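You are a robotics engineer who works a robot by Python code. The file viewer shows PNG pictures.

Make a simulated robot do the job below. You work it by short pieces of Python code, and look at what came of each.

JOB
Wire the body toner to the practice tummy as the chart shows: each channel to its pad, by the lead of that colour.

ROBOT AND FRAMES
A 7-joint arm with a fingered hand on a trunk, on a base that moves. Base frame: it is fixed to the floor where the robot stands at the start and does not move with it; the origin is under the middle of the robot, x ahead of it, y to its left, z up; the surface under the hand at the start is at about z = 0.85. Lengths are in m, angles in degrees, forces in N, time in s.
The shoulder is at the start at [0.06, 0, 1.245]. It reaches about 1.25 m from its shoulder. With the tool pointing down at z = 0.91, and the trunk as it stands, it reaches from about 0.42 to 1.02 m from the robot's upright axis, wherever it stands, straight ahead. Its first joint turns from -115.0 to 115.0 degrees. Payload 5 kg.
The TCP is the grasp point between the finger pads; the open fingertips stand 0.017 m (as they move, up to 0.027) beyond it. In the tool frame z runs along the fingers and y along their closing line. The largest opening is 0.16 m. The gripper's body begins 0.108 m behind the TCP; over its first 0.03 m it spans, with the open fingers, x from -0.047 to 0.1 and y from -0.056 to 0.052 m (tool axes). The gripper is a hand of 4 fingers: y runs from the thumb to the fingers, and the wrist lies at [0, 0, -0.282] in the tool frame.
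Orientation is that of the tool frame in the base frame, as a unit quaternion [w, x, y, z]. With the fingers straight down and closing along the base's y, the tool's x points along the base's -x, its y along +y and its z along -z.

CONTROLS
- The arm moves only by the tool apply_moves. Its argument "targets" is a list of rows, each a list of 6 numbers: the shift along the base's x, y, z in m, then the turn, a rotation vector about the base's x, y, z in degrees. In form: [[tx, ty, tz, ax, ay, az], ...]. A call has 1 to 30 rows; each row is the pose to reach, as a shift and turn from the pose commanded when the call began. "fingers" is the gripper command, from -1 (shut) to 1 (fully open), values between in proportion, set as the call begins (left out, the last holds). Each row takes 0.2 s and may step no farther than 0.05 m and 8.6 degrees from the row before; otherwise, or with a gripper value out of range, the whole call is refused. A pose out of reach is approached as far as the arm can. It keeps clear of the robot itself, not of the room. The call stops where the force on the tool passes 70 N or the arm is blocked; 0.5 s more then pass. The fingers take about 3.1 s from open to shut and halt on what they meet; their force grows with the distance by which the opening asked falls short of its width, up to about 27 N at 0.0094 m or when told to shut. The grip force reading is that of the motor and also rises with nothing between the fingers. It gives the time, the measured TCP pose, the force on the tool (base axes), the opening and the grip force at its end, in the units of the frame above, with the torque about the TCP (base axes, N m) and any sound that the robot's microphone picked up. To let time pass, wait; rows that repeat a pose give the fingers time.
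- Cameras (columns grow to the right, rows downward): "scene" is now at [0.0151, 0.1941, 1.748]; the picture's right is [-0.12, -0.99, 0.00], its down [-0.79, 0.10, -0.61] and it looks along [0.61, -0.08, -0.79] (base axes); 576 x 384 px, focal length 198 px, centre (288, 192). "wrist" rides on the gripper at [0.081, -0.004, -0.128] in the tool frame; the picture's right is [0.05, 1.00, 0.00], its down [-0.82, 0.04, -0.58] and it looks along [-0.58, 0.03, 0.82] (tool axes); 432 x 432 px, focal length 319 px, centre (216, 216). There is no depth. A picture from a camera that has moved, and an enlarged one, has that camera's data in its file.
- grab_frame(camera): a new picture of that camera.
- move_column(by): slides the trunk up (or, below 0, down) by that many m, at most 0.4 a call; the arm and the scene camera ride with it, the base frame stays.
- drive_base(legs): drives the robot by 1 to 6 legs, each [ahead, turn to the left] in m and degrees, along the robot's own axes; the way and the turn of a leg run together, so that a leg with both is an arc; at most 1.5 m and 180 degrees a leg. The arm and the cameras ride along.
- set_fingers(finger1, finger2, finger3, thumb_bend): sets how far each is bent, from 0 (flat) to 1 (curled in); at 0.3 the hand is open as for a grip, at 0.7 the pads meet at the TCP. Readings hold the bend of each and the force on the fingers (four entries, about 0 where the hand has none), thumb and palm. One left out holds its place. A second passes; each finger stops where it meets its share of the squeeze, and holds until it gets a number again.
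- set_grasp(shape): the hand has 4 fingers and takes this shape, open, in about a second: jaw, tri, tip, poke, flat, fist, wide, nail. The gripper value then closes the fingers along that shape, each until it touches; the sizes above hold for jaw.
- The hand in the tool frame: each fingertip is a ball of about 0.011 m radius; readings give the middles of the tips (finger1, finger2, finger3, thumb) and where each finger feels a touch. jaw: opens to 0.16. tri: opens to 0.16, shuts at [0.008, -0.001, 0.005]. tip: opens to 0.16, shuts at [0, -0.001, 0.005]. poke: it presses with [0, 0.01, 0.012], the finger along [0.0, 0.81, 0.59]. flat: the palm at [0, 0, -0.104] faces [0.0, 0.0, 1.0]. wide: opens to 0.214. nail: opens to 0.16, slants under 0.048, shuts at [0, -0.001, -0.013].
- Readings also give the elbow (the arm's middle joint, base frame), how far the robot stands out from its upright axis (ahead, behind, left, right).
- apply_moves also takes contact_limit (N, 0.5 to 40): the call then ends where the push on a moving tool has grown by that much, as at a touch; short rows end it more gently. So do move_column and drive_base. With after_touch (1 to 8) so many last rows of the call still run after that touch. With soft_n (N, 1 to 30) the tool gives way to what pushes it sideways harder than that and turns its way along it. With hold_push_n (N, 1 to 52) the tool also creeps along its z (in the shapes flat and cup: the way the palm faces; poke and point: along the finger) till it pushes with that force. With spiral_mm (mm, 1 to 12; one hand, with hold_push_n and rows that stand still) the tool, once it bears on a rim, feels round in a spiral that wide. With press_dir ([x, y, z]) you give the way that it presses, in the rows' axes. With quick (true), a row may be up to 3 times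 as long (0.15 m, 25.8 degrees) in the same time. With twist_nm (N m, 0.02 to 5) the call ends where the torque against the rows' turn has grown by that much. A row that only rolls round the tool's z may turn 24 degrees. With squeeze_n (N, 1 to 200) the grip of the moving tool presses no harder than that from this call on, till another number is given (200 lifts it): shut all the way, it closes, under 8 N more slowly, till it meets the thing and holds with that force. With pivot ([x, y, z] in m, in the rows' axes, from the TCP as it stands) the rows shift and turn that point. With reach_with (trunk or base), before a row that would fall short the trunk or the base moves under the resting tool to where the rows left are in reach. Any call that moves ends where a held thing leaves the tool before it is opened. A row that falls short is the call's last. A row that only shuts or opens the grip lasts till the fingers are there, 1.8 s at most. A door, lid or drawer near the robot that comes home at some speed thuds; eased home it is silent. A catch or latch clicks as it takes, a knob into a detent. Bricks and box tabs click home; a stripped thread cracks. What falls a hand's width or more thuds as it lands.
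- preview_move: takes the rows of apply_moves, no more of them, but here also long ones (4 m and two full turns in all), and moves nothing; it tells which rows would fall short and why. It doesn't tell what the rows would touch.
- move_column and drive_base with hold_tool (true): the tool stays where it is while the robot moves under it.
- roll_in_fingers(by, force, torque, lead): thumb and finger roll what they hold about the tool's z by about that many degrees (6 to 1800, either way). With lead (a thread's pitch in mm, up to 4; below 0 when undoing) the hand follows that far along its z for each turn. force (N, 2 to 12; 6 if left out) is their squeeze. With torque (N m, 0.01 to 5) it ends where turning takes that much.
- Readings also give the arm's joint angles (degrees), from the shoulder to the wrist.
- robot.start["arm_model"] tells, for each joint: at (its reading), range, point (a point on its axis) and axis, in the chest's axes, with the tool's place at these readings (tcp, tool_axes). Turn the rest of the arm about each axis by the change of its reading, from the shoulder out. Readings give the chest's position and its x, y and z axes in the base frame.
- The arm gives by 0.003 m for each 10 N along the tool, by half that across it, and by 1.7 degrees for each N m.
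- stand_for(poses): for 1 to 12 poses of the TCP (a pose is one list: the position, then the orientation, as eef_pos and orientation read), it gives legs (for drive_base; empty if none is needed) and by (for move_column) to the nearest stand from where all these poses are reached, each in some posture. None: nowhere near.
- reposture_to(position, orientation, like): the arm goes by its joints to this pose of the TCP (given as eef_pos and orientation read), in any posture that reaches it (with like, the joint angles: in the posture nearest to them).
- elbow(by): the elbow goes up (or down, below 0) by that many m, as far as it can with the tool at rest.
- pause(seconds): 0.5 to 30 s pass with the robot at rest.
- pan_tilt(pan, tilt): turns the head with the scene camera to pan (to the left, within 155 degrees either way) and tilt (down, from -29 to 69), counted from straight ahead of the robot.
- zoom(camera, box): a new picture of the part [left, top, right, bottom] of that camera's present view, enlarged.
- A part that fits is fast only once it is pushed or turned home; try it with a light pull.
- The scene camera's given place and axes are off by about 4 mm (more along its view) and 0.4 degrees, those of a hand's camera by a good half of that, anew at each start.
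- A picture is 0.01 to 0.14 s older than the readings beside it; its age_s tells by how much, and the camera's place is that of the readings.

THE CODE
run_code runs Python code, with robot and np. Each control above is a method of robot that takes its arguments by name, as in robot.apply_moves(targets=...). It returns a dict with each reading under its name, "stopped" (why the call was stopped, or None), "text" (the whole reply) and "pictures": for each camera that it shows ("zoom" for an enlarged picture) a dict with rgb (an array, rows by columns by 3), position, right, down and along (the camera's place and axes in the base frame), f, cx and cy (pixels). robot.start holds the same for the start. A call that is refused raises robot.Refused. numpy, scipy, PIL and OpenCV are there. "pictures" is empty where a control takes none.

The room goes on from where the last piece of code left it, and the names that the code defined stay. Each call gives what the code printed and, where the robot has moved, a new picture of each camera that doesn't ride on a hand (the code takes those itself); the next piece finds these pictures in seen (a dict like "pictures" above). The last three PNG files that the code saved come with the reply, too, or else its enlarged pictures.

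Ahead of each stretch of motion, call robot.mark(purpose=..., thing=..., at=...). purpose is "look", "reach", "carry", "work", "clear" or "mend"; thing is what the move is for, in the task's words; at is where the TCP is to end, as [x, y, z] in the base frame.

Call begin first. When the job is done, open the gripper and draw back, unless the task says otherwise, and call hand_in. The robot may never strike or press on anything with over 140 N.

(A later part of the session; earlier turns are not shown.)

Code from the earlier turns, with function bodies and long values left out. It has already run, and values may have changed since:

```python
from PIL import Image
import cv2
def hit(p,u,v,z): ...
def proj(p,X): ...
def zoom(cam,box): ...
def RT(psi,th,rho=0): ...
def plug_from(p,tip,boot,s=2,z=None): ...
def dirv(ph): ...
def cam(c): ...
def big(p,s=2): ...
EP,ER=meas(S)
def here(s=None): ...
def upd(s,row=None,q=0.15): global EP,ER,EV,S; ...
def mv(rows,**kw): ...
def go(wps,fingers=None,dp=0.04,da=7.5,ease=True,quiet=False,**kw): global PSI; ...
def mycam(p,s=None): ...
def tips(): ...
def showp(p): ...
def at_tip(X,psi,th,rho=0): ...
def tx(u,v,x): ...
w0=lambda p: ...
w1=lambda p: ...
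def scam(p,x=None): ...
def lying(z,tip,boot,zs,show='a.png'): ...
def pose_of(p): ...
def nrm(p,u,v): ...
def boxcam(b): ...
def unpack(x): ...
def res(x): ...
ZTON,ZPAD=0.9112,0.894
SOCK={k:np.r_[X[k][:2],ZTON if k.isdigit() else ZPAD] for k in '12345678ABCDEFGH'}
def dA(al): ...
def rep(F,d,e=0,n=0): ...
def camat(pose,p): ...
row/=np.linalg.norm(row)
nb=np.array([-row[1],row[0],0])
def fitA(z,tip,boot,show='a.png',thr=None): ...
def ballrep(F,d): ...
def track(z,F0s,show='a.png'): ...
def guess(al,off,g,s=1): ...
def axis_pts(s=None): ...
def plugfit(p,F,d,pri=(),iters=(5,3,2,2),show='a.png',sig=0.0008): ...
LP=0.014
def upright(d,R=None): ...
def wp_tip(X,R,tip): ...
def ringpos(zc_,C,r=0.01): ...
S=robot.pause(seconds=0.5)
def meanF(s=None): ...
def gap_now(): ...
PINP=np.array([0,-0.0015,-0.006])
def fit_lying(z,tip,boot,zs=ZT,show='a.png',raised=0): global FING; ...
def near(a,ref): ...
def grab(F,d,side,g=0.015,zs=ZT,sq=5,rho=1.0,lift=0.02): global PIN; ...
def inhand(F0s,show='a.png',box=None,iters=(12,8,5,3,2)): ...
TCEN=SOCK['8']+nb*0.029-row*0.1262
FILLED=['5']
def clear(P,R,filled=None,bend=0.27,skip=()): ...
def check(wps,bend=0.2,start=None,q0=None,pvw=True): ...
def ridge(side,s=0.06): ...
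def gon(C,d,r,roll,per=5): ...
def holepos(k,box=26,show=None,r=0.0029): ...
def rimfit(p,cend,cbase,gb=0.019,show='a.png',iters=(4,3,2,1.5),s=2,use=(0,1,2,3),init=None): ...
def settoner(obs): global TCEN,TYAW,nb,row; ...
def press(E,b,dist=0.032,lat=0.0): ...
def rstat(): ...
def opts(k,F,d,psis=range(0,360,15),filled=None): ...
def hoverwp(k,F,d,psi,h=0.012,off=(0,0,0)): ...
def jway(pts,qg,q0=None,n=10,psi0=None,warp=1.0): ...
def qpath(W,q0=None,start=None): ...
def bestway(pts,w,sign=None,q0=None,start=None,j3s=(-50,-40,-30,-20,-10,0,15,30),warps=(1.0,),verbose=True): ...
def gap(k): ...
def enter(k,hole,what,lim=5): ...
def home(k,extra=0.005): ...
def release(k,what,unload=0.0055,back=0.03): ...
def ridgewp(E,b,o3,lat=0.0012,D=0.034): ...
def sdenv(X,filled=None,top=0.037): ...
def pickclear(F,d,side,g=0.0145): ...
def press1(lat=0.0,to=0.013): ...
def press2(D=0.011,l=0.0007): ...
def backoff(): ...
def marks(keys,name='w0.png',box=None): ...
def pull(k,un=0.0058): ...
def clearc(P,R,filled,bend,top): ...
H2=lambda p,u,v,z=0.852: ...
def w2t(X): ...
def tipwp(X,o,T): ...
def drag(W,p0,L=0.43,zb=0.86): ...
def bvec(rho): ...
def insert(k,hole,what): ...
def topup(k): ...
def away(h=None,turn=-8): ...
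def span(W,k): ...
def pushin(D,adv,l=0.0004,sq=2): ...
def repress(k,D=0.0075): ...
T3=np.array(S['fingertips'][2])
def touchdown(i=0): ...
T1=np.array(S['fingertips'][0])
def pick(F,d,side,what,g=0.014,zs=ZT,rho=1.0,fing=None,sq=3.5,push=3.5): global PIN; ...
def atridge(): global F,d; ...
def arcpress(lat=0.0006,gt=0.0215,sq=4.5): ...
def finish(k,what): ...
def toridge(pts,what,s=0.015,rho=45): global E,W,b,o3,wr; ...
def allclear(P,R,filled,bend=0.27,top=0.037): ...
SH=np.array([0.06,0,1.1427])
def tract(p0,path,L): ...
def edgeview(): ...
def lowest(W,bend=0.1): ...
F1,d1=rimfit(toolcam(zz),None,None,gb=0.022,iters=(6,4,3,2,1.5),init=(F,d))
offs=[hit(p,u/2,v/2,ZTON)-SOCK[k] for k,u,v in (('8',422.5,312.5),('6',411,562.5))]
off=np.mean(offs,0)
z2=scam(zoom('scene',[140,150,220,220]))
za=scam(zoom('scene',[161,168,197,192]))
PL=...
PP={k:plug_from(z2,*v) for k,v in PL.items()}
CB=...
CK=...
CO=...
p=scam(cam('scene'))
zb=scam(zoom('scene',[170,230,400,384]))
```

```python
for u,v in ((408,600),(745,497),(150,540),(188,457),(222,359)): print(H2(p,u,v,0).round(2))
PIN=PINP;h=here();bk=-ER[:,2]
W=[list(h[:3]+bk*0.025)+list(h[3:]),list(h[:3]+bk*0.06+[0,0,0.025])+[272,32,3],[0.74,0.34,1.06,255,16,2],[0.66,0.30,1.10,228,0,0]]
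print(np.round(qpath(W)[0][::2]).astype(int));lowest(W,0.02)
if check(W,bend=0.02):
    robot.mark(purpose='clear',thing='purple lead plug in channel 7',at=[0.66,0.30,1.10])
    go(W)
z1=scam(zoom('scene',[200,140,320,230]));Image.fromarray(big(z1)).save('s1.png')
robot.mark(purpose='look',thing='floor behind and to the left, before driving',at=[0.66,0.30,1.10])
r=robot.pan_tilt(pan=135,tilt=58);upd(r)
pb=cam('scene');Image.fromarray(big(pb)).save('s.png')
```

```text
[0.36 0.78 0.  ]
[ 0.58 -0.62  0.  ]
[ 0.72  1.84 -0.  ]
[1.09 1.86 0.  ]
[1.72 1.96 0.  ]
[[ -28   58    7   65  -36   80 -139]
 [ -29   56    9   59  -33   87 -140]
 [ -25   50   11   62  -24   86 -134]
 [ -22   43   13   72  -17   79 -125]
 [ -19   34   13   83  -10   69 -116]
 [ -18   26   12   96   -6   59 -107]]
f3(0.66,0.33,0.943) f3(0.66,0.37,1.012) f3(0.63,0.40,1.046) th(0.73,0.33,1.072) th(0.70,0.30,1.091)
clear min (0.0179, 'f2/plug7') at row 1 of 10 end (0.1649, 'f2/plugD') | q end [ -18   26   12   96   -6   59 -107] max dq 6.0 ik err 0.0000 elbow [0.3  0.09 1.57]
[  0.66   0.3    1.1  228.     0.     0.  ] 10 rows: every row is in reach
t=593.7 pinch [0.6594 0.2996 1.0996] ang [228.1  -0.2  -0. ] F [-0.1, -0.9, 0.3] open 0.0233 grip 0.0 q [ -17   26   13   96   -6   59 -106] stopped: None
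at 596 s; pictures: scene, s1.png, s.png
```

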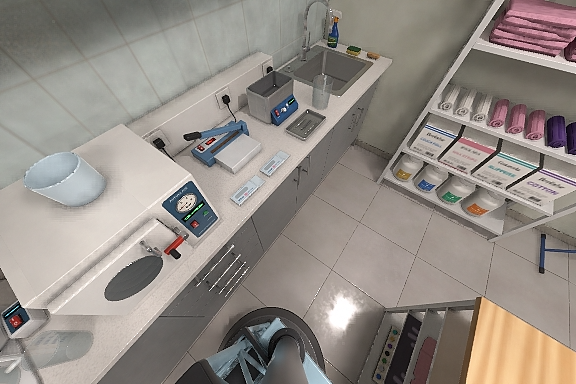

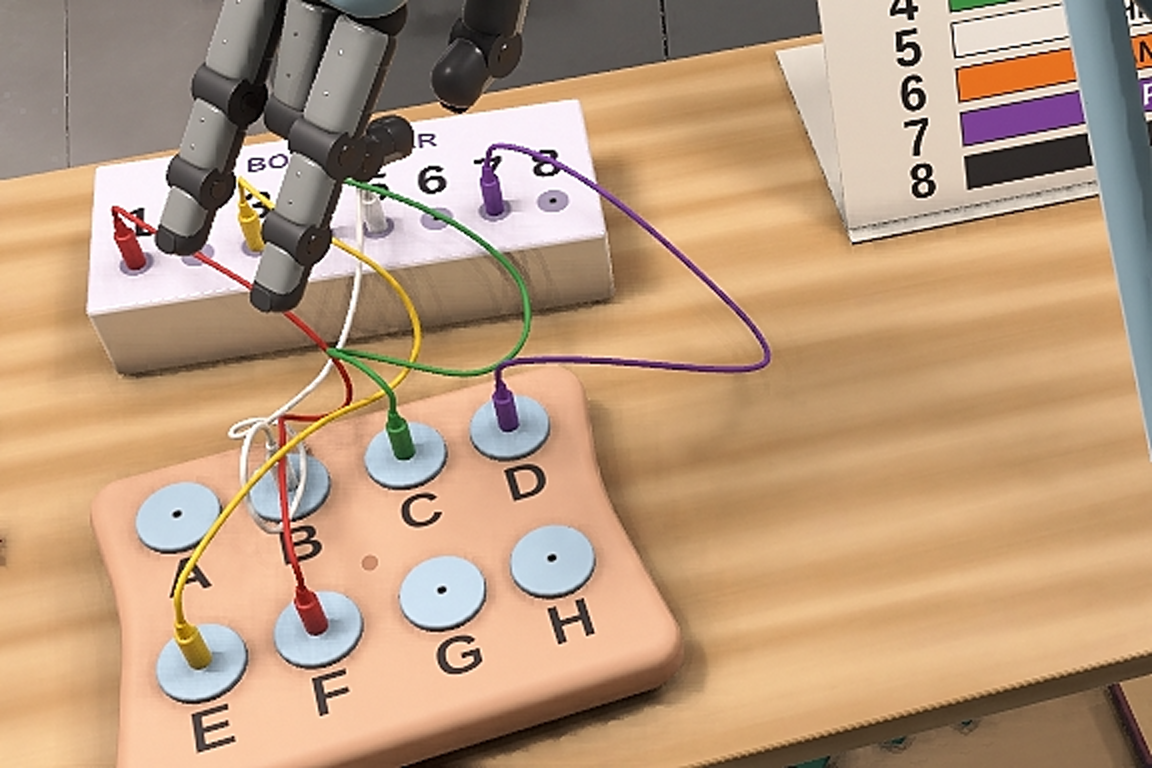

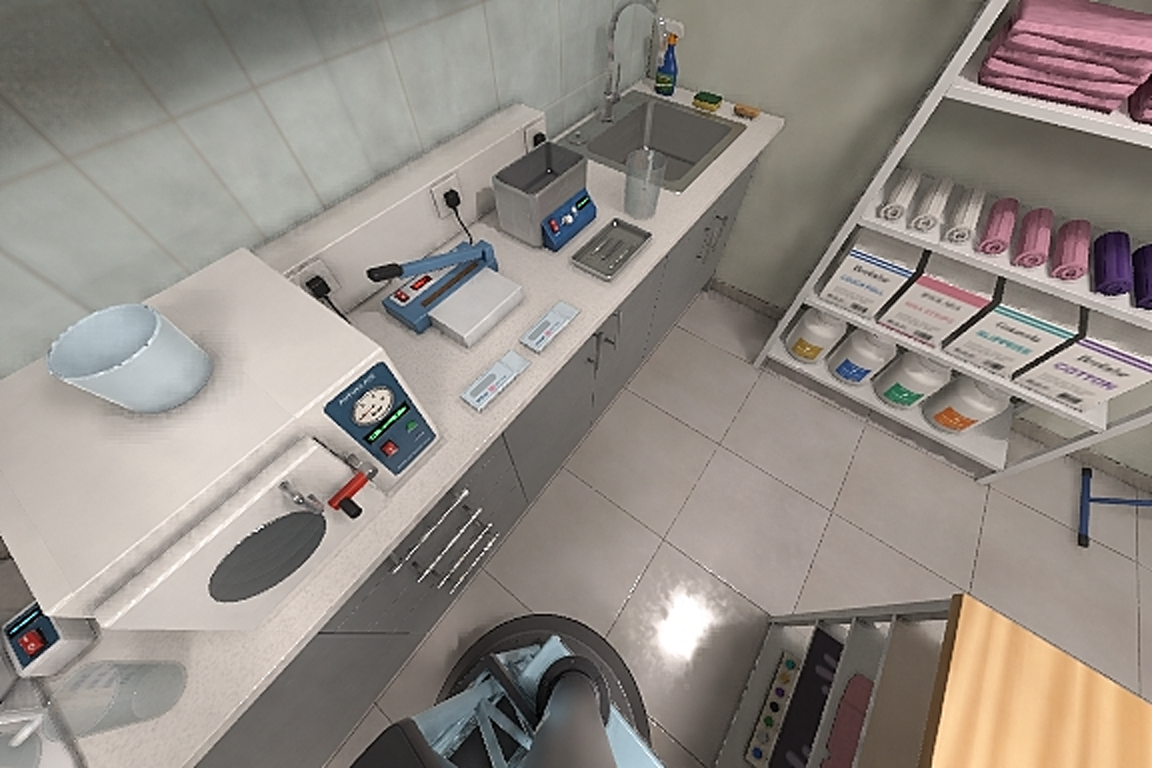

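```python
FLr=np.array([H2(pb,u,v,0) for u,v in ((325,765),(530,505),(710,285))]);print(FLr.round(3))
for zt_ in (0.85,0.9,0.95): print(zt_,np.array([H2(pb,u,v,zt_) for u,v in ((190,768),(320,632),(502,432),(620,305),(785,125))])[:,:2].round(3).tolist())
print([H2(pb,u,v,0).round(3) for u,v in ((772,622),(716,765))],H2(pb,962,596,0.85).round(3))
print(S['text'])
```

```text
[[-0.408 -0.529  0.   ]
 [-0.555  0.432  0.   ]
 [-0.765  2.005 -0.   ]]
0.85 [[-0.39, -0.265], [-0.415, -0.052], [-0.486, 0.401], [-0.552, 0.863], [-0.73, 2.049]]
0.9 [[-0.372, -0.232], [-0.396, -0.033], [-0.462, 0.391], [-0.524, 0.824], [-0.691, 1.935]]
0.95 [[-0.354, -0.199], [-0.376, -0.014], [-0.438, 0.382], [-0.496, 0.785], [-0.652, 1.821]]
[array([ 0.359,  0.766, -0.   ]), array([0.434, 0.312, 0.   ])] [0.332 0.771 0.85 ]
clock: 596.4
eef_pos: [0.6584, 0.3003, 1.0937]
orientation: [0.001, -0.408, 0.913, 0.001]
wrist_force: [-0.3, 0.0, -0.5]
torque: [0.02, 0.01, 0.0]
opening: 0.0233
finger_force: 0.0
shape: nail
bend: [0.01, 0.7, 0.01, 0.55]
finger forces: [0.0, 0.0, 0.1, 0.0, 0.0, 0.1]
fingertips: [[0.0299, 0.1247, -0.0148], [-0.0004, 0.0221, -0.0117], [-0.0294, 0.1242, -0.0145], [-0.0001, -0.0237, -0.0135]]
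joint angles: [-17.1, 25.7, 12.6, 95.8, -6.3, 59.1, -106.5]
elbow: [0.2991, 0.0829, 1.5771]
trunk travel left (down, up): [-0.498, 0.492]
robot x, y, heading: [-0.0003, 0.0022, 0.2]
stands out: [0.736, 0.31, 0.45, 0.35]
chest position: [-0.0005, 0.0008, 1.1423]
chest axes: [[1.0, 0.0, -0.0001], [0.0, 1.0, -0.0002], [0.0001, 0.0002, 1.0]]
head pan, tilt: [135.0, 57.9]
at 596 s; pictures: none, as the robot has not moved
```

```python
robot.mark(purpose='look',thing='back to the table',at=[0.66,0.30,1.10])
r=robot.pan_tilt(pan=-7.1,tilt=52.3);upd(r);print(S['head pan, tilt'])
p=marks(list(SOCK))
z2=scam(zoom('scene',[140,150,260,240]));im=big(z2)
for k in SOCK:
    u=proj(z2,SOCK[k])*2;cv2.drawMarker(im,(int(u[0]),int(u[1])),(0,255,0),0,8)
Image.fromarray(im).save('s2.png')
```

```text
[-7.0, 52.2]
at 599 s; pictures: scene, w0.png, s2.png
```

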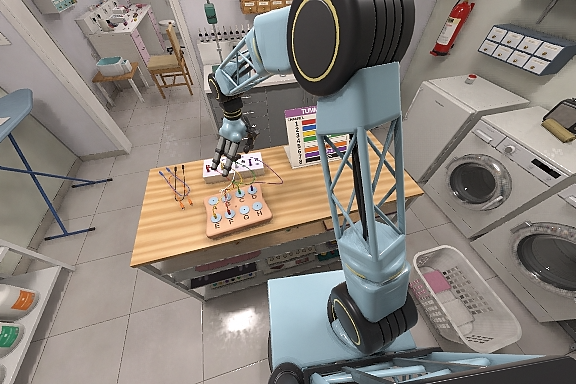

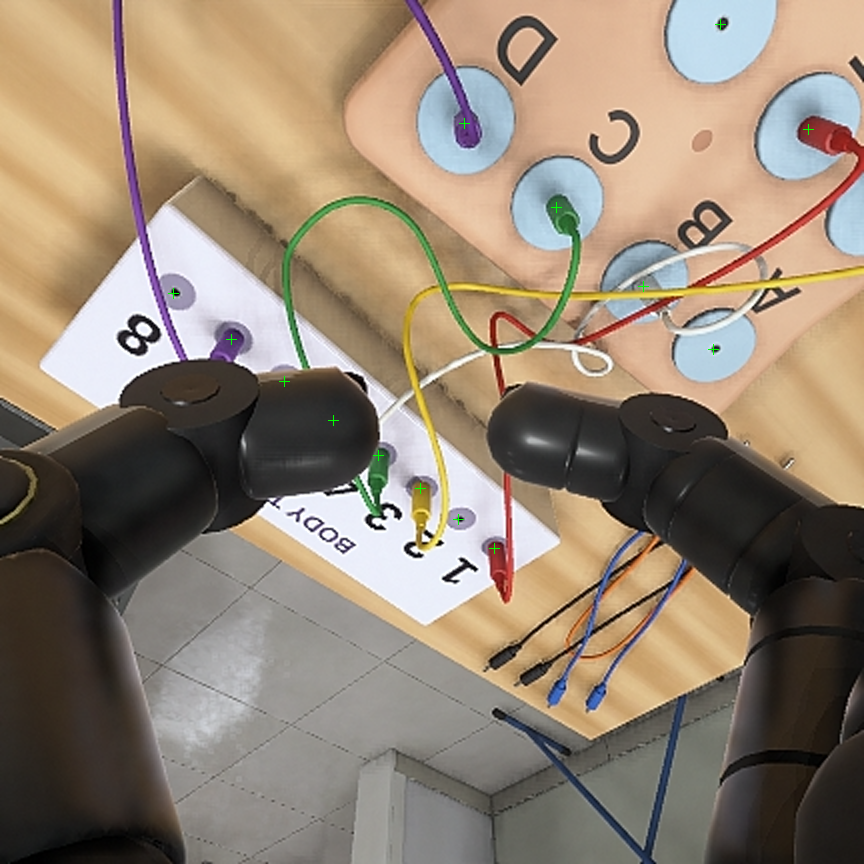

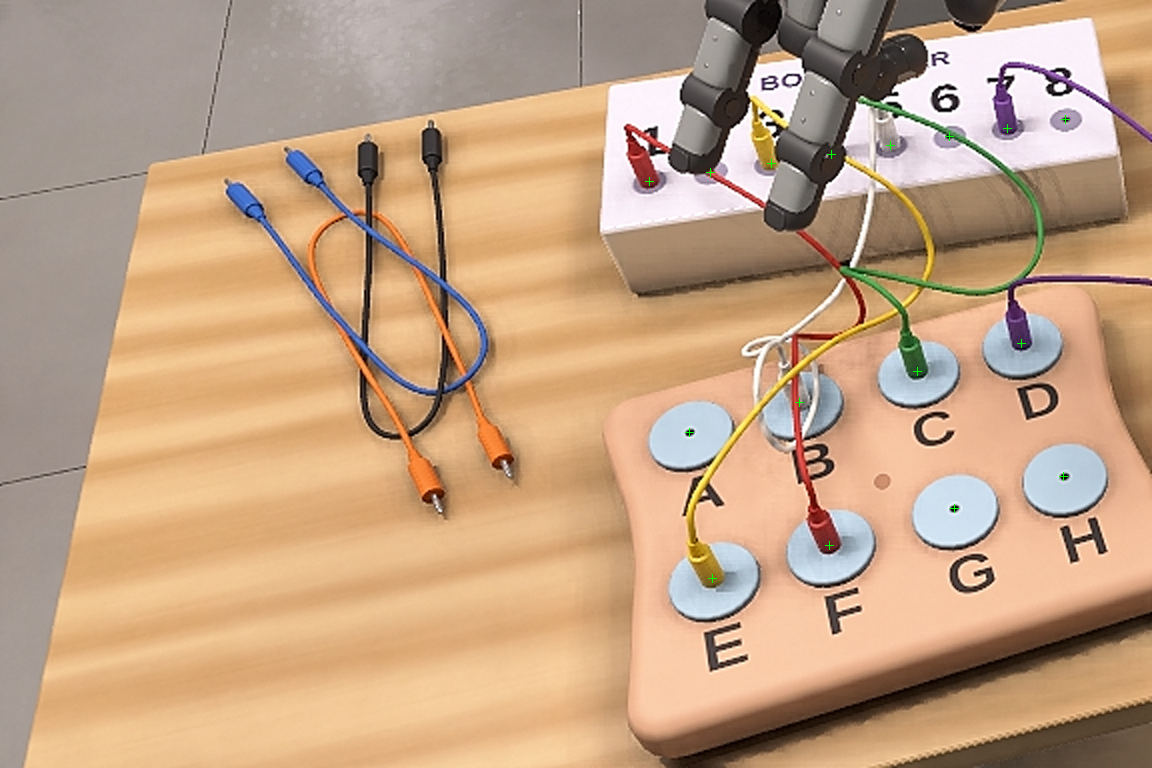

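```python
zc=mycam(zoom('wrist',[205,225,295,315]));im=big(zc)
TC=np.r_[TCEN[:2],ZTON]
for t in np.linspace(0.05,0.156,12):
    u=proj(zc,TC-nb*0.065-row*t)*2;cv2.circle(im,(int(u[0]),int(u[1])),2,(0,255,0),-1)
for k in '123':
    u=proj(zc,SOCK[k])*2;cv2.drawMarker(im,(int(u[0]),int(u[1])),(0,255,0),0,10)
Image.fromarray(im).save('a.png')
zd=mycam(zoom('wrist',[40,80,130,170]));im=big(zd)
for t in np.linspace(0.09,0.156,12):
    u=proj(zd,TC-nb*0.065+row*t)*2;cv2.circle(im,(int(u[0]),int(u[1])),2,(0,255,0),-1)
for t in np.linspace(-0.065,0.0,12):
    u=proj(zd,SOCK['8']+nb*(t+0.029)+row*0.029)*2;cv2.circle(im,(int(u[0]),int(u[1])),2,(0,255,0),-1)
u=proj(zd,SOCK['8'])*2;cv2.drawMarker(im,(int(u[0]),int(u[1])),(0,255,0),0,10)
Image.fromarray(im).save('b.png')
```

```text
at 599 s; pictures: a.png, b.png
```

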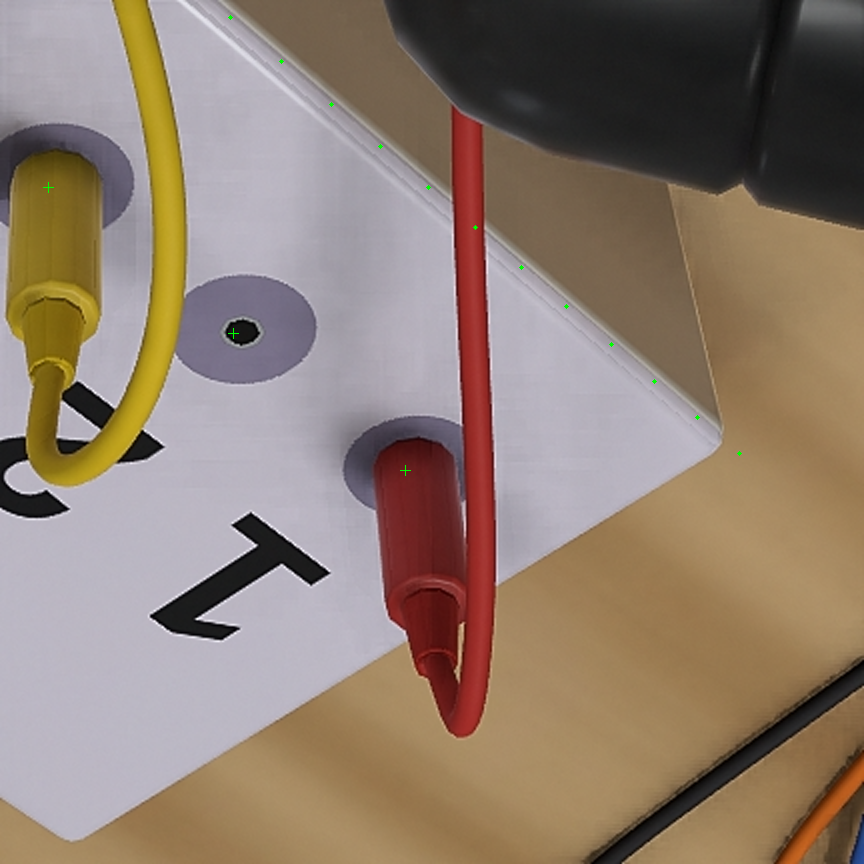

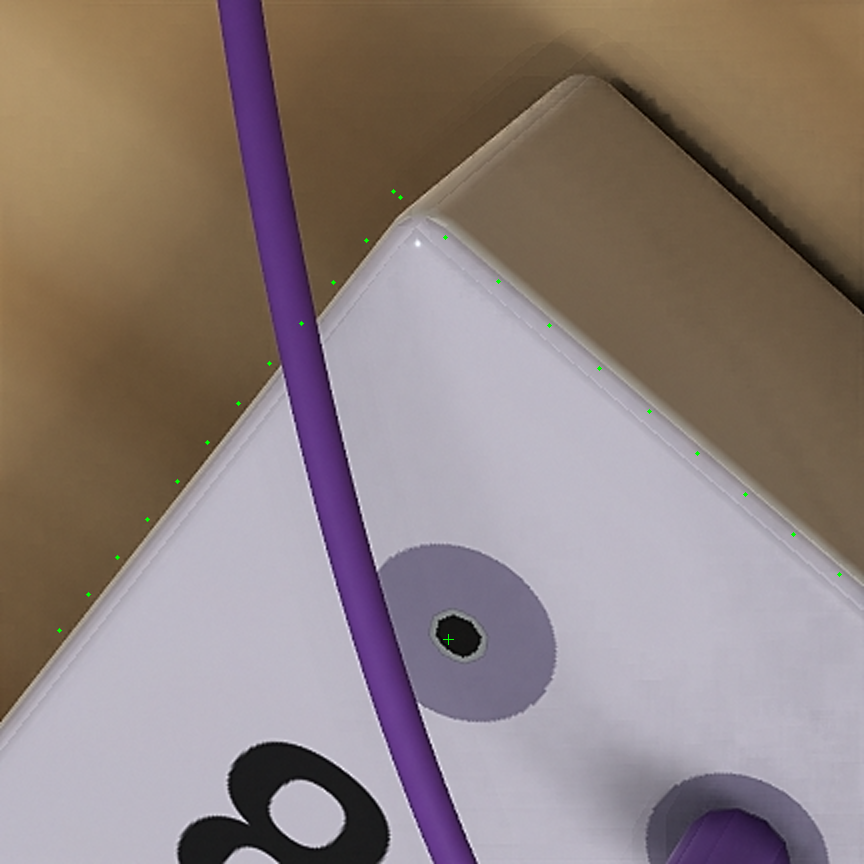

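```python
s8=H2(zd,458,635,ZTON);s2=H2(zc,242,332,ZTON);print((s8-SOCK['8'])*1000,(s2-SOCK['2'])*1000)
for u,v in ((418,230),(640,424),(864,617),(200,487),(0,752)):
    q=H2(zd,u,v,ZTON)-s8;print('%.4f %.4f'%(q@nb,q@row))
for u,v in ((330,122),(520,281),(712,441),(500,582),(72,840)):
    q=H2(zc,u,v,ZTON)-s2;print('%.4f %.4f'%(q@nb,q@row))
```

```text
[-1.235   0.2925  0.    ] [-1.0987  0.4331  0.    ]
-0.0334 0.0265
-0.0330 0.0001
-0.0329 -0.0285
0.0054 0.0275
0.0477 0.0267
-0.0329 0.0195
-0.0332 -0.0188
-0.0337 -0.0606
0.0059 -0.0624
0.0916 -0.0617
at 599 s; pictures: none, as the robot has not moved
```

```python
zo=scam(zoom('scene',[165,185,205,215]));Image.fromarray(big(zo)).save('s2.png')
fL,pL,_=PP['orL'];fR,pR,_=PP['orR']
X0=((fL-dirv(pL)*0.008)+(fR-dirv(pR)*0.008))/2;X0[2]=0.874;print(X0)
PIN=PINP;T1n=np.array(S['fingertips'][0])
for o in ([115,-12,-20],[110,-14,-25],[100,-14,-25]):
    w=tipwp(X0-[0,0,0.013],o,T1n);R=RT(*o);P=np.array(w[:3])-R@PIN;print(o,np.round(w,3),allclear(P,R,FILLED,0.02,0.06),'f3',(P+R@T3).round(3),'reach %.3f'%np.linalg.norm(P-R[:,2]*0.282-SH))
for ph_,G in ((165,(0.586,0.724)),(175,(0.586,0.71)),(185,(0.59,0.69)),(155,(0.59,0.73))):
    R=RT(ph_-180,0,1);P=np.r_[G,0.855]-R@PINP;print(ph_,allclear(P,R,FILLED,0.02,0.06),(P+R@T1).round(3),(P+R@T3).round(3),'reach %.3f'%np.linalg.norm(P-R[:,2]*0.282-SH))
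```

```text
[0.6124 0.6112 0.874 ]
[115, -12, -20] [  0.517   0.533   0.902 115.    -12.    -20.   ] f1/table 0, f3/tummy 14 f3 [0.642 0.56  0.872] reach 0.811
[110, -14, -25] [  0.515   0.543   0.913 110.    -14.    -25.   ] f1/table 0, f3/tummy 15 f3 [0.639 0.558 0.873] reach 0.841
[100, -14, -25] [  0.505   0.561   0.913 100.    -14.    -25.   ] f1/table 0, f3/tummy 9 f3 [0.629 0.555 0.873] reach 0.846
165 f1/table 4 [0.582 0.594 0.866] [0.524 0.609 0.866] reach 0.898
175 f1/table 4 [0.605 0.582 0.866] [0.545 0.586 0.866] reach 0.887
185 f1/table 4, f1/tummy 24 [0.631 0.567 0.866] [0.571 0.561 0.866] reach 0.873
155 f1/table 4 [0.564 0.603 0.866] [0.509 0.628 0.866] reach 0.905
at 599 s; pictures: s2.png
```

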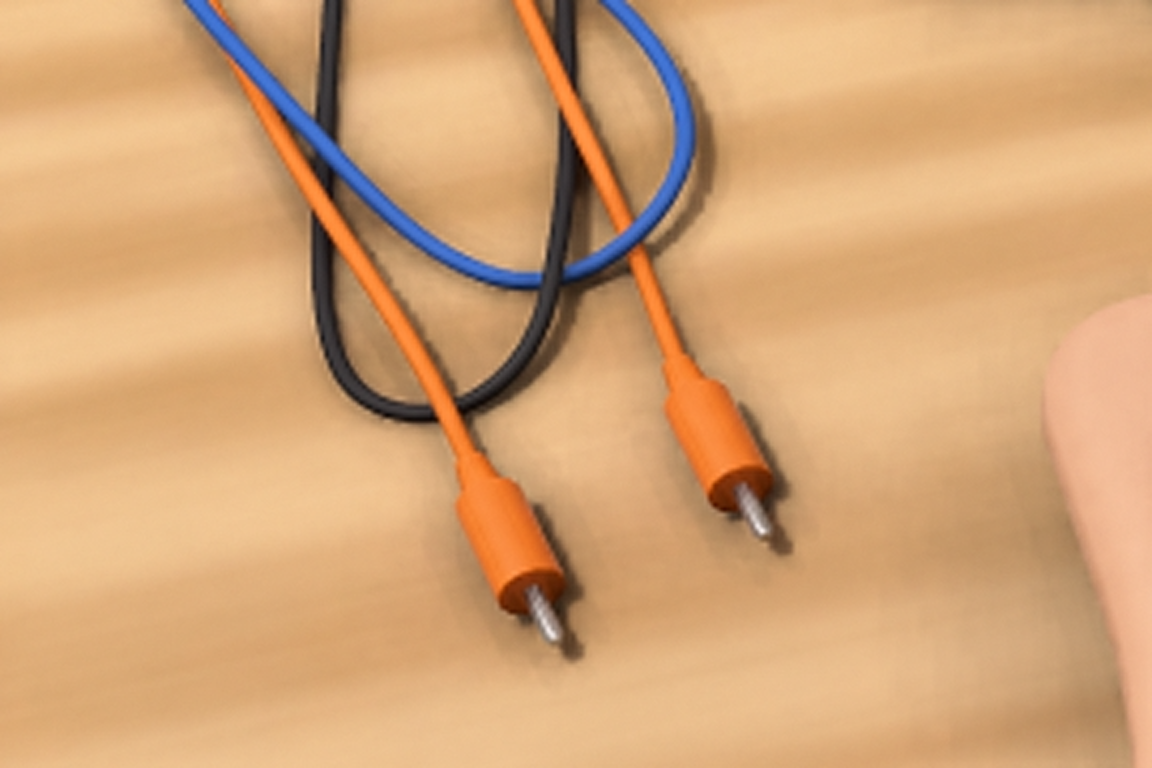

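```python
fL,pL,LL=plug_from(zo,(556,643),(470,457));fR,pR,LR=plug_from(zo,(767,538),(678,358));print(fL,pL,LL,fR,pR,LR)
X0=((fL-dirv(pL)*0.010)+(fR-dirv(pR)*0.010))/2;X0[2]=0.878;o=[115,-12,-20];w=tipwp(X0,o,T1n)
W=[[0.585,0.44,1.075,175,-5,-6],[w[0]+0.008,w[1]-0.006,0.985,124,-11,-17],w]
print(np.round(qpath(W)[0][::2]).astype(int));lowest(W,0.02)
if check(W,bend=0.02):
    robot.mark(purpose='reach',thing='orange lead plug (to part it from its twin)',at=[float(v) for v in w[:3]])
    go(W);print(tips()[0],X0)
zo=scam(zoom('scene',[165,185,205,215]));Image.fromarray(big(zo)).save('s2.png')
p=marks(['A','E'])
```

```text
[0.5962 0.6248 0.856 ] 208.16144461645825 0.05177694253950854 [0.6153 0.5897 0.856 ] 207.97317040299157 0.05151102848946289
[[ -17   26   13   96   -6   59 -106]
 [ -24   25   10   97   -6   57  -88]
 [ -31   26    7   96   -8   56  -68]
 [ -38   27    3   95   -9   57  -49]
 [ -45   30    0   93  -10   60  -31]
 [ -50   34   -4   88   -9   65  -15]
 [ -54   39   -6   83   -6   70    0]
 [ -55   45   -8   78   -1   75   12]
 [ -55   52   -8   75    3   76   20]]
f2(0.64,0.34,1.095) f1(0.54,0.46,1.087) f1(0.55,0.52,1.075) f1(0.56,0.56,1.059) f1(0.58,0.59,1.040) f1(0.59,0.61,1.013) f1(0.60,0.62,0.974) f1(0.61,0.62,0.910)
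clear min (0.0178, 'f1/table') at row 16 of 16 end (0.0178, 'f1/table') | q end [-55  52  -8  75   3  76  20] max dq 10.0 ik err 0.0000 elbow [0.31 0.34 1.41]
[  0.519   0.533   0.919 115.    -12.    -20.   ] 16 rows: every row is in reach
t=603.0 pinch [0.5194 0.5332 0.919 ] ang [115.1 -12.1 -20. ] F [0.5, -0.2, -0.8] open 0.0233 grip 0.0 q [-55  52  -8  75   3  76  20] stopped: None
[0.6143 0.6119 0.878 ] [0.6145 0.6119 0.878 ]
at 603 s; pictures: scene, s2.png, w0.png
```

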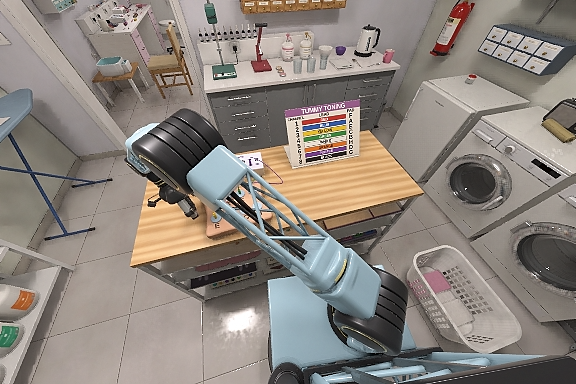

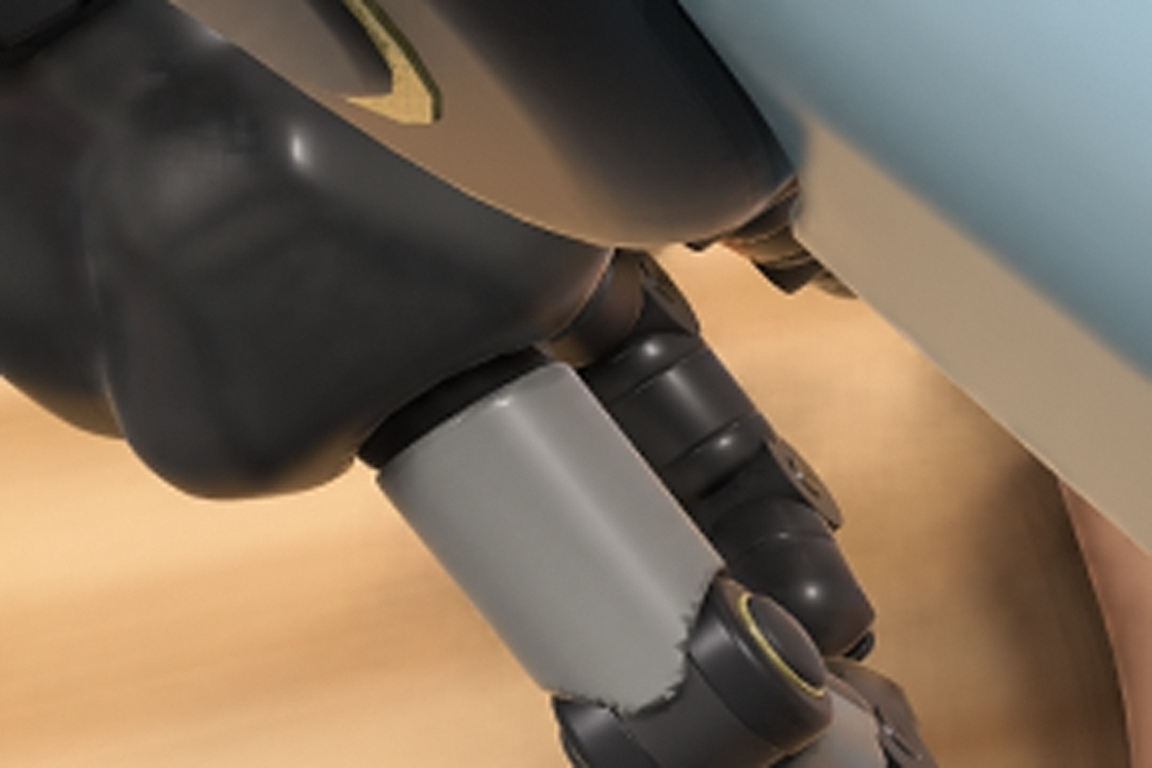

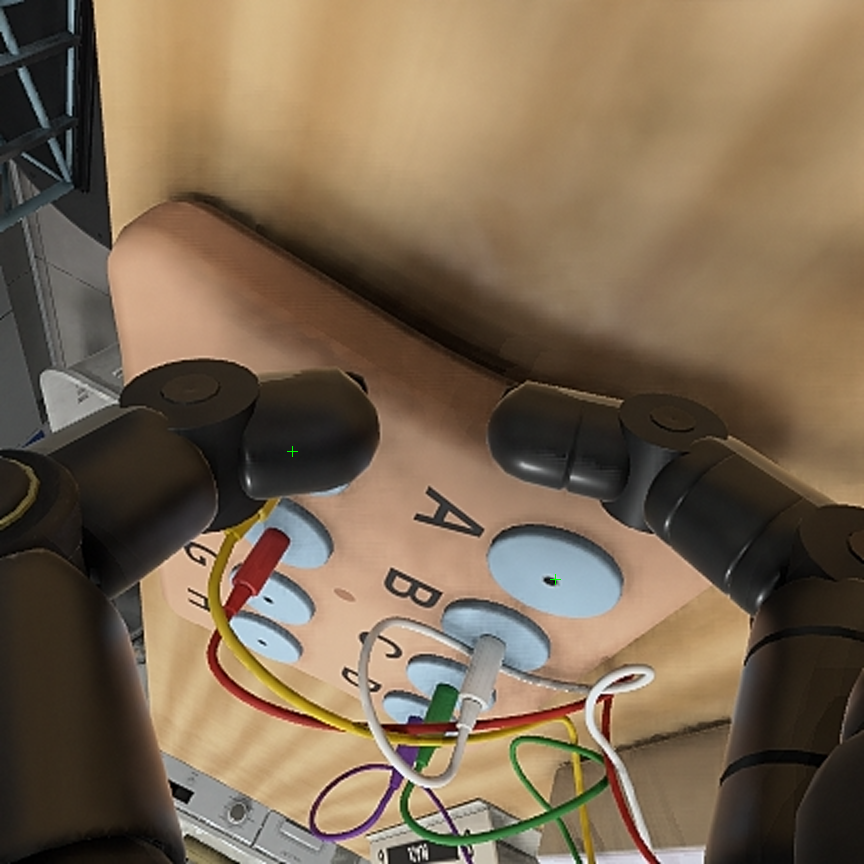

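```python
mv([[0,0,-0.003*k] for k in range(1,8)],contact_limit=1.5);upd(S);print('tip',tips()[0],S['finger forces'],S.get('touch'),bool(S['stopped']))
X=tips()[0];T1n=np.array(S['fingertips'][0])
if X[2]<0.8635:
    zt_=X[2]+0.0015
    Wd=[tipwp([0.606,0.635,zt_],[112,-17,-20],T1n),tipwp([0.594,0.672,zt_],[108,-19,-19],T1n),tipwp([0.590,0.716,zt_],[104,-19,-17],T1n)]
    if check(Wd,bend=0.02):
        robot.mark(purpose='work',thing='slide the left orange plug clear of its twin',at=[float(v) for v in Wd[-1][:3]])
        go(Wd,dp=0.02);print(S['finger forces'],tips()[0])
zo=scam(zoom('scene',[130,150,220,240]));Image.fromarray(big(zo)).save('s2.png')
p=marks(['A','E'])
```

```text
tip [0.6161 0.6138 0.8603] [0.4, 0.1, 0.0, 0.1, 0.0, 0.0] [[0.0321, 0.1286, -0.0057], None, None, None] True
clear min (0.0007, 'f1/table') at row 2 of 4 end (0.0008, 'f1/table') | q end [-63  64 -11  54   6  88  37] max dq 6.0 ik err 0.0000 elbow [0.28 0.41 1.32]
[  0.48    0.656   0.899 104.    -19.    -17.   ] 4 rows: every row is in reach
t=607.4 pinch [0.4796 0.655  0.899 ] ang [104.1 -18.9 -17. ] F [0.0, 0.4, 0.0] open 0.0227 grip 0.1 q [-62  64 -10  54   6  88  38] stopped: None
[0.2, 0.0, 0.1, 0.0, 0.0, 0.1] [0.5883 0.7148 0.8604]
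at 608 s; pictures: scene, s2.png, w0.png
```

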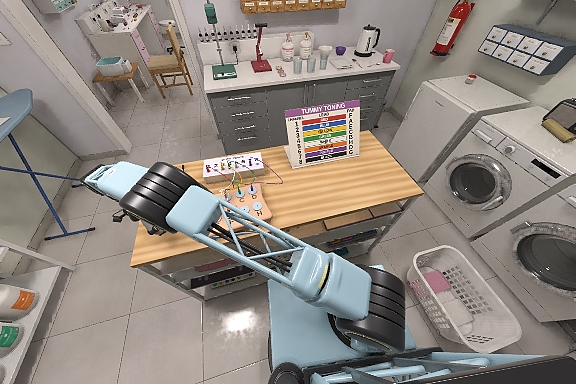

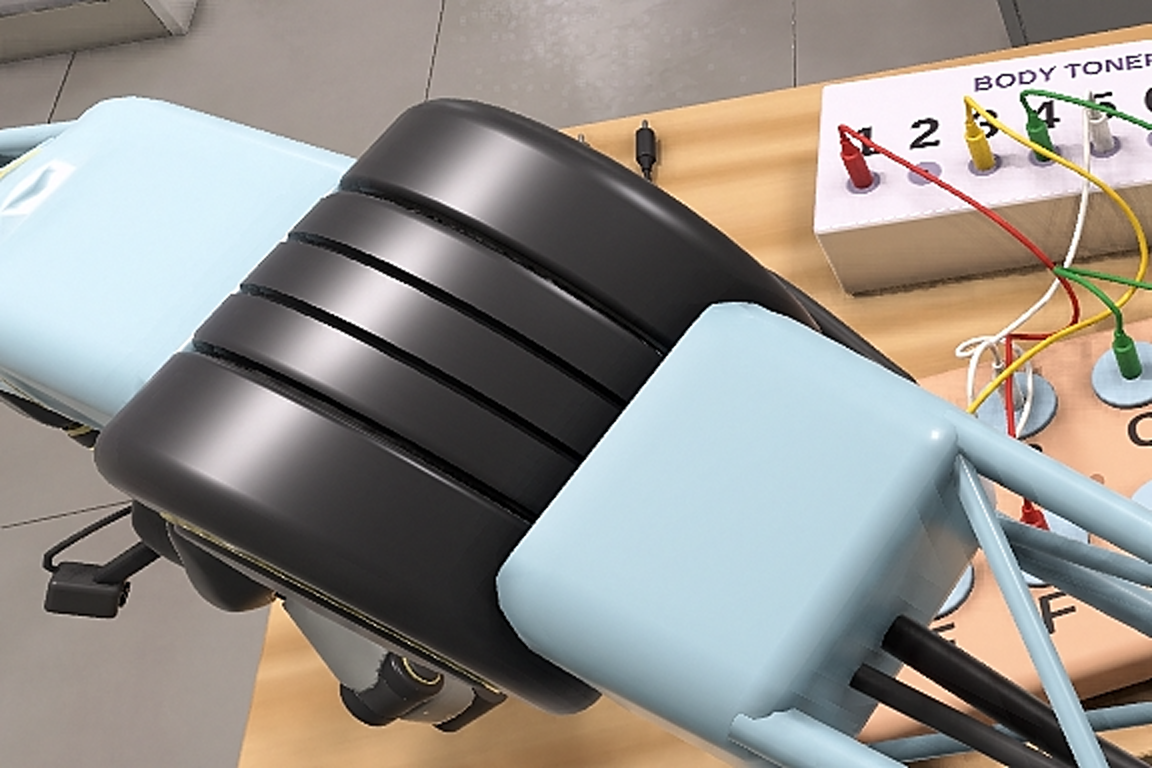

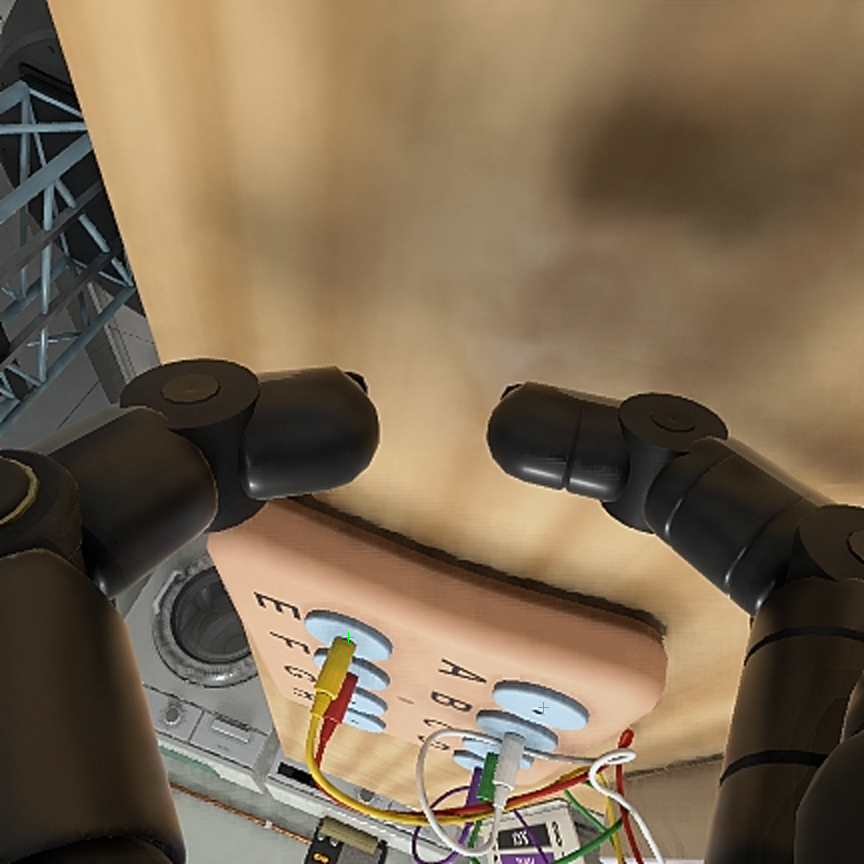

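```python
h=here()
W=[[h[0]+0.004,h[1]-0.004,h[2]+0.025,102,-16,-15],[0.535,0.69,0.955,50,-6,-5],[0.59,0.722,0.925,-8,0,1]]
print(np.round(qpath(W)[0][::2]).astype(int));lowest(W,0.02)
if check(W,bend=0.02):
    robot.mark(purpose='reach',thing='orange lead plug',at=[0.59,0.725,0.855])
    go(W)
p=marks([])
zo=scam(zoom('scene',[130,150,220,240]));Image.fromarray(big(zo)).save('s2.png')
```

```text
[[-62  64 -10  54   6  88  38]
 [-61  57 -11  61  10  80  45]
 [-61  56 -13  62  15  76  56]
 [-62  56 -16  62  18  74  69]
 [-63  56 -19  62  22  71  82]
 [-64  57 -22  61  24  69  95]
 [-66  58 -25  60  26  68 109]
 [-67  61 -29  57  28  69 124]
 [-67  65 -32  52  30  71 138]]
f1(0.60,0.70,0.887) f1(0.63,0.68,0.913) f1(0.64,0.66,0.927) f1(0.65,0.65,0.935) f1(0.65,0.63,0.941) f1(0.64,0.61,0.942) f1(0.63,0.60,0.939) th(0.58,0.74,0.928)
clear min (0.0373, 'f1/table') at row 1 of 16 end (0.0644, 'f1/tummy') | q end [-67  65 -32  52  30  71 138] max dq 8.0 ik err 0.0000 elbow [0.26 0.42 1.32]
[ 0.59   0.722  0.925 -8.     0.     1.   ] 16 rows: every row is in reach
t=611.9 pinch [0.5904 0.7217 0.9255] ang [-8.1  0.1  0.8] F [0.7, 1.2, -0.2] open 0.0227 grip 0.1 q [-67  64 -32  52  30  70 139] stopped: None
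at 612 s; pictures: scene, w0.png, s2.png
```

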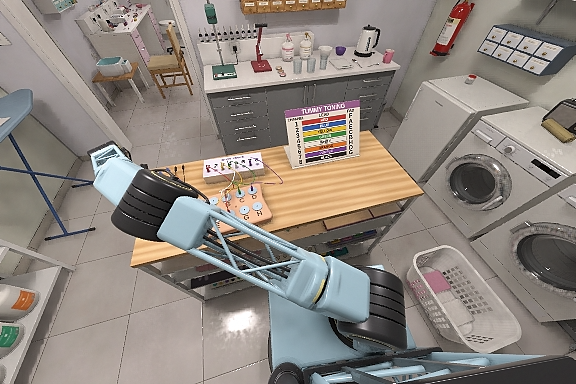

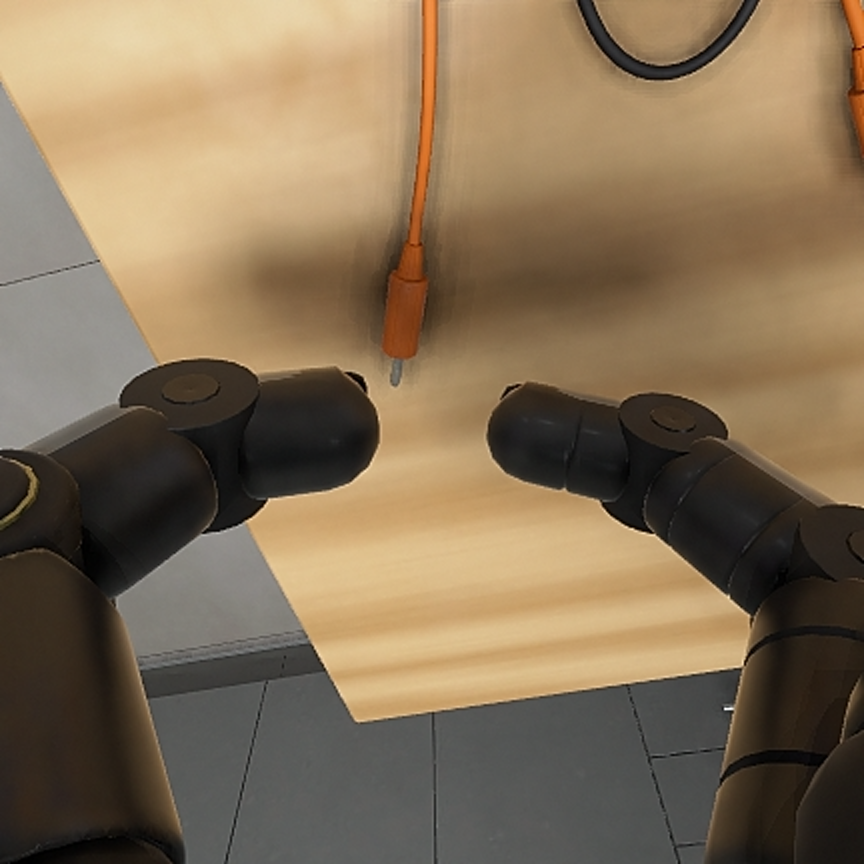

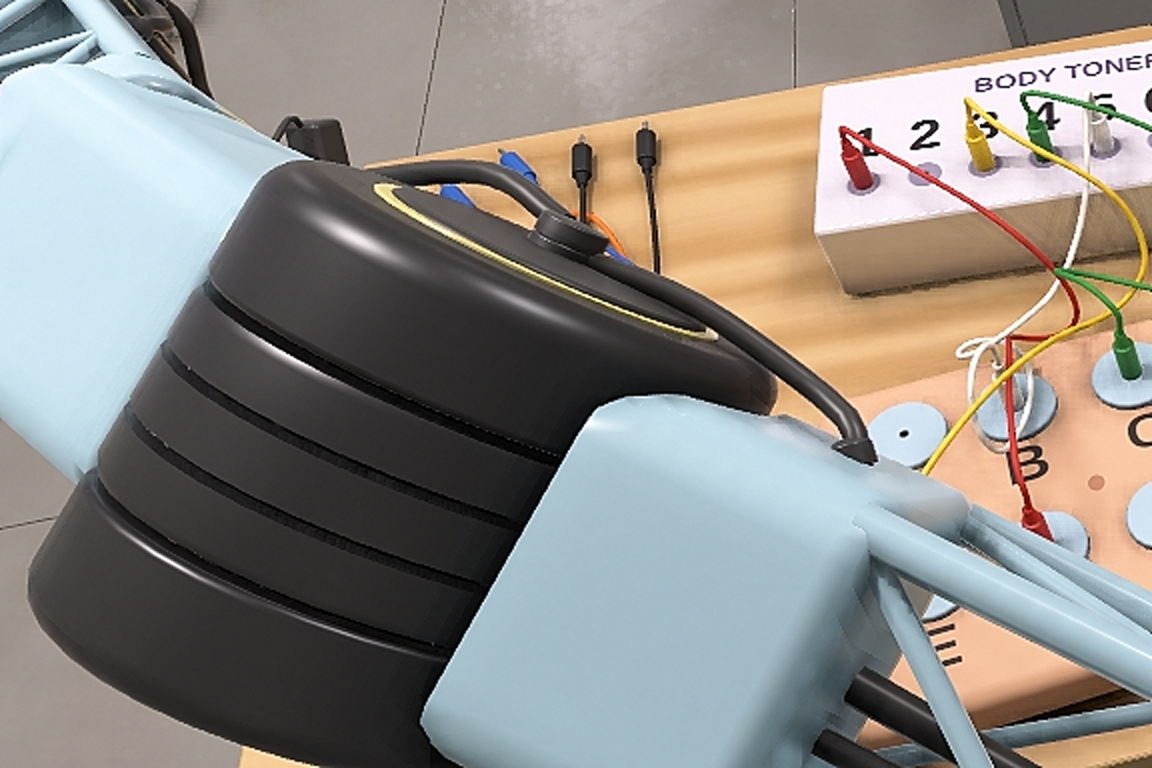

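```python
z=mycam(zoom('wrist',[152,105,252,205]))
to=lambda u,v:((u/2-152)*8.64,(v/2-105)*8.64)
F,d,ph=fit_lying(z,to(394,387),to(414,244),show='b.png');print(pickclear(F,d,-1))
G=F-d*0.014;R=RT(ph-180,0,1);P=np.r_[G[:2],0.855]-R@PINP;print(P+R@T1,P+R@T3,'other plug tip',fR+dirv(pR)*LP, H2(p,858,95,0.856))
```

```text
picked [0.5706 0.7331 0.856 ] 166.1 L 0.0502 fit [0.5721 0.7327 0.8583] 166.5 slope -1.7 e 0.19 n 273
[(0.0594, 'f1/tummy'), (0.0798, 'f1/tummy')]
[0.5854 0.5999 0.8662] [0.5264 0.6131 0.8656] other plug tip [0.6029 0.5831 0.856 ] [0.6343 0.6035 0.856 ]
at 612 s; pictures: b.png
```

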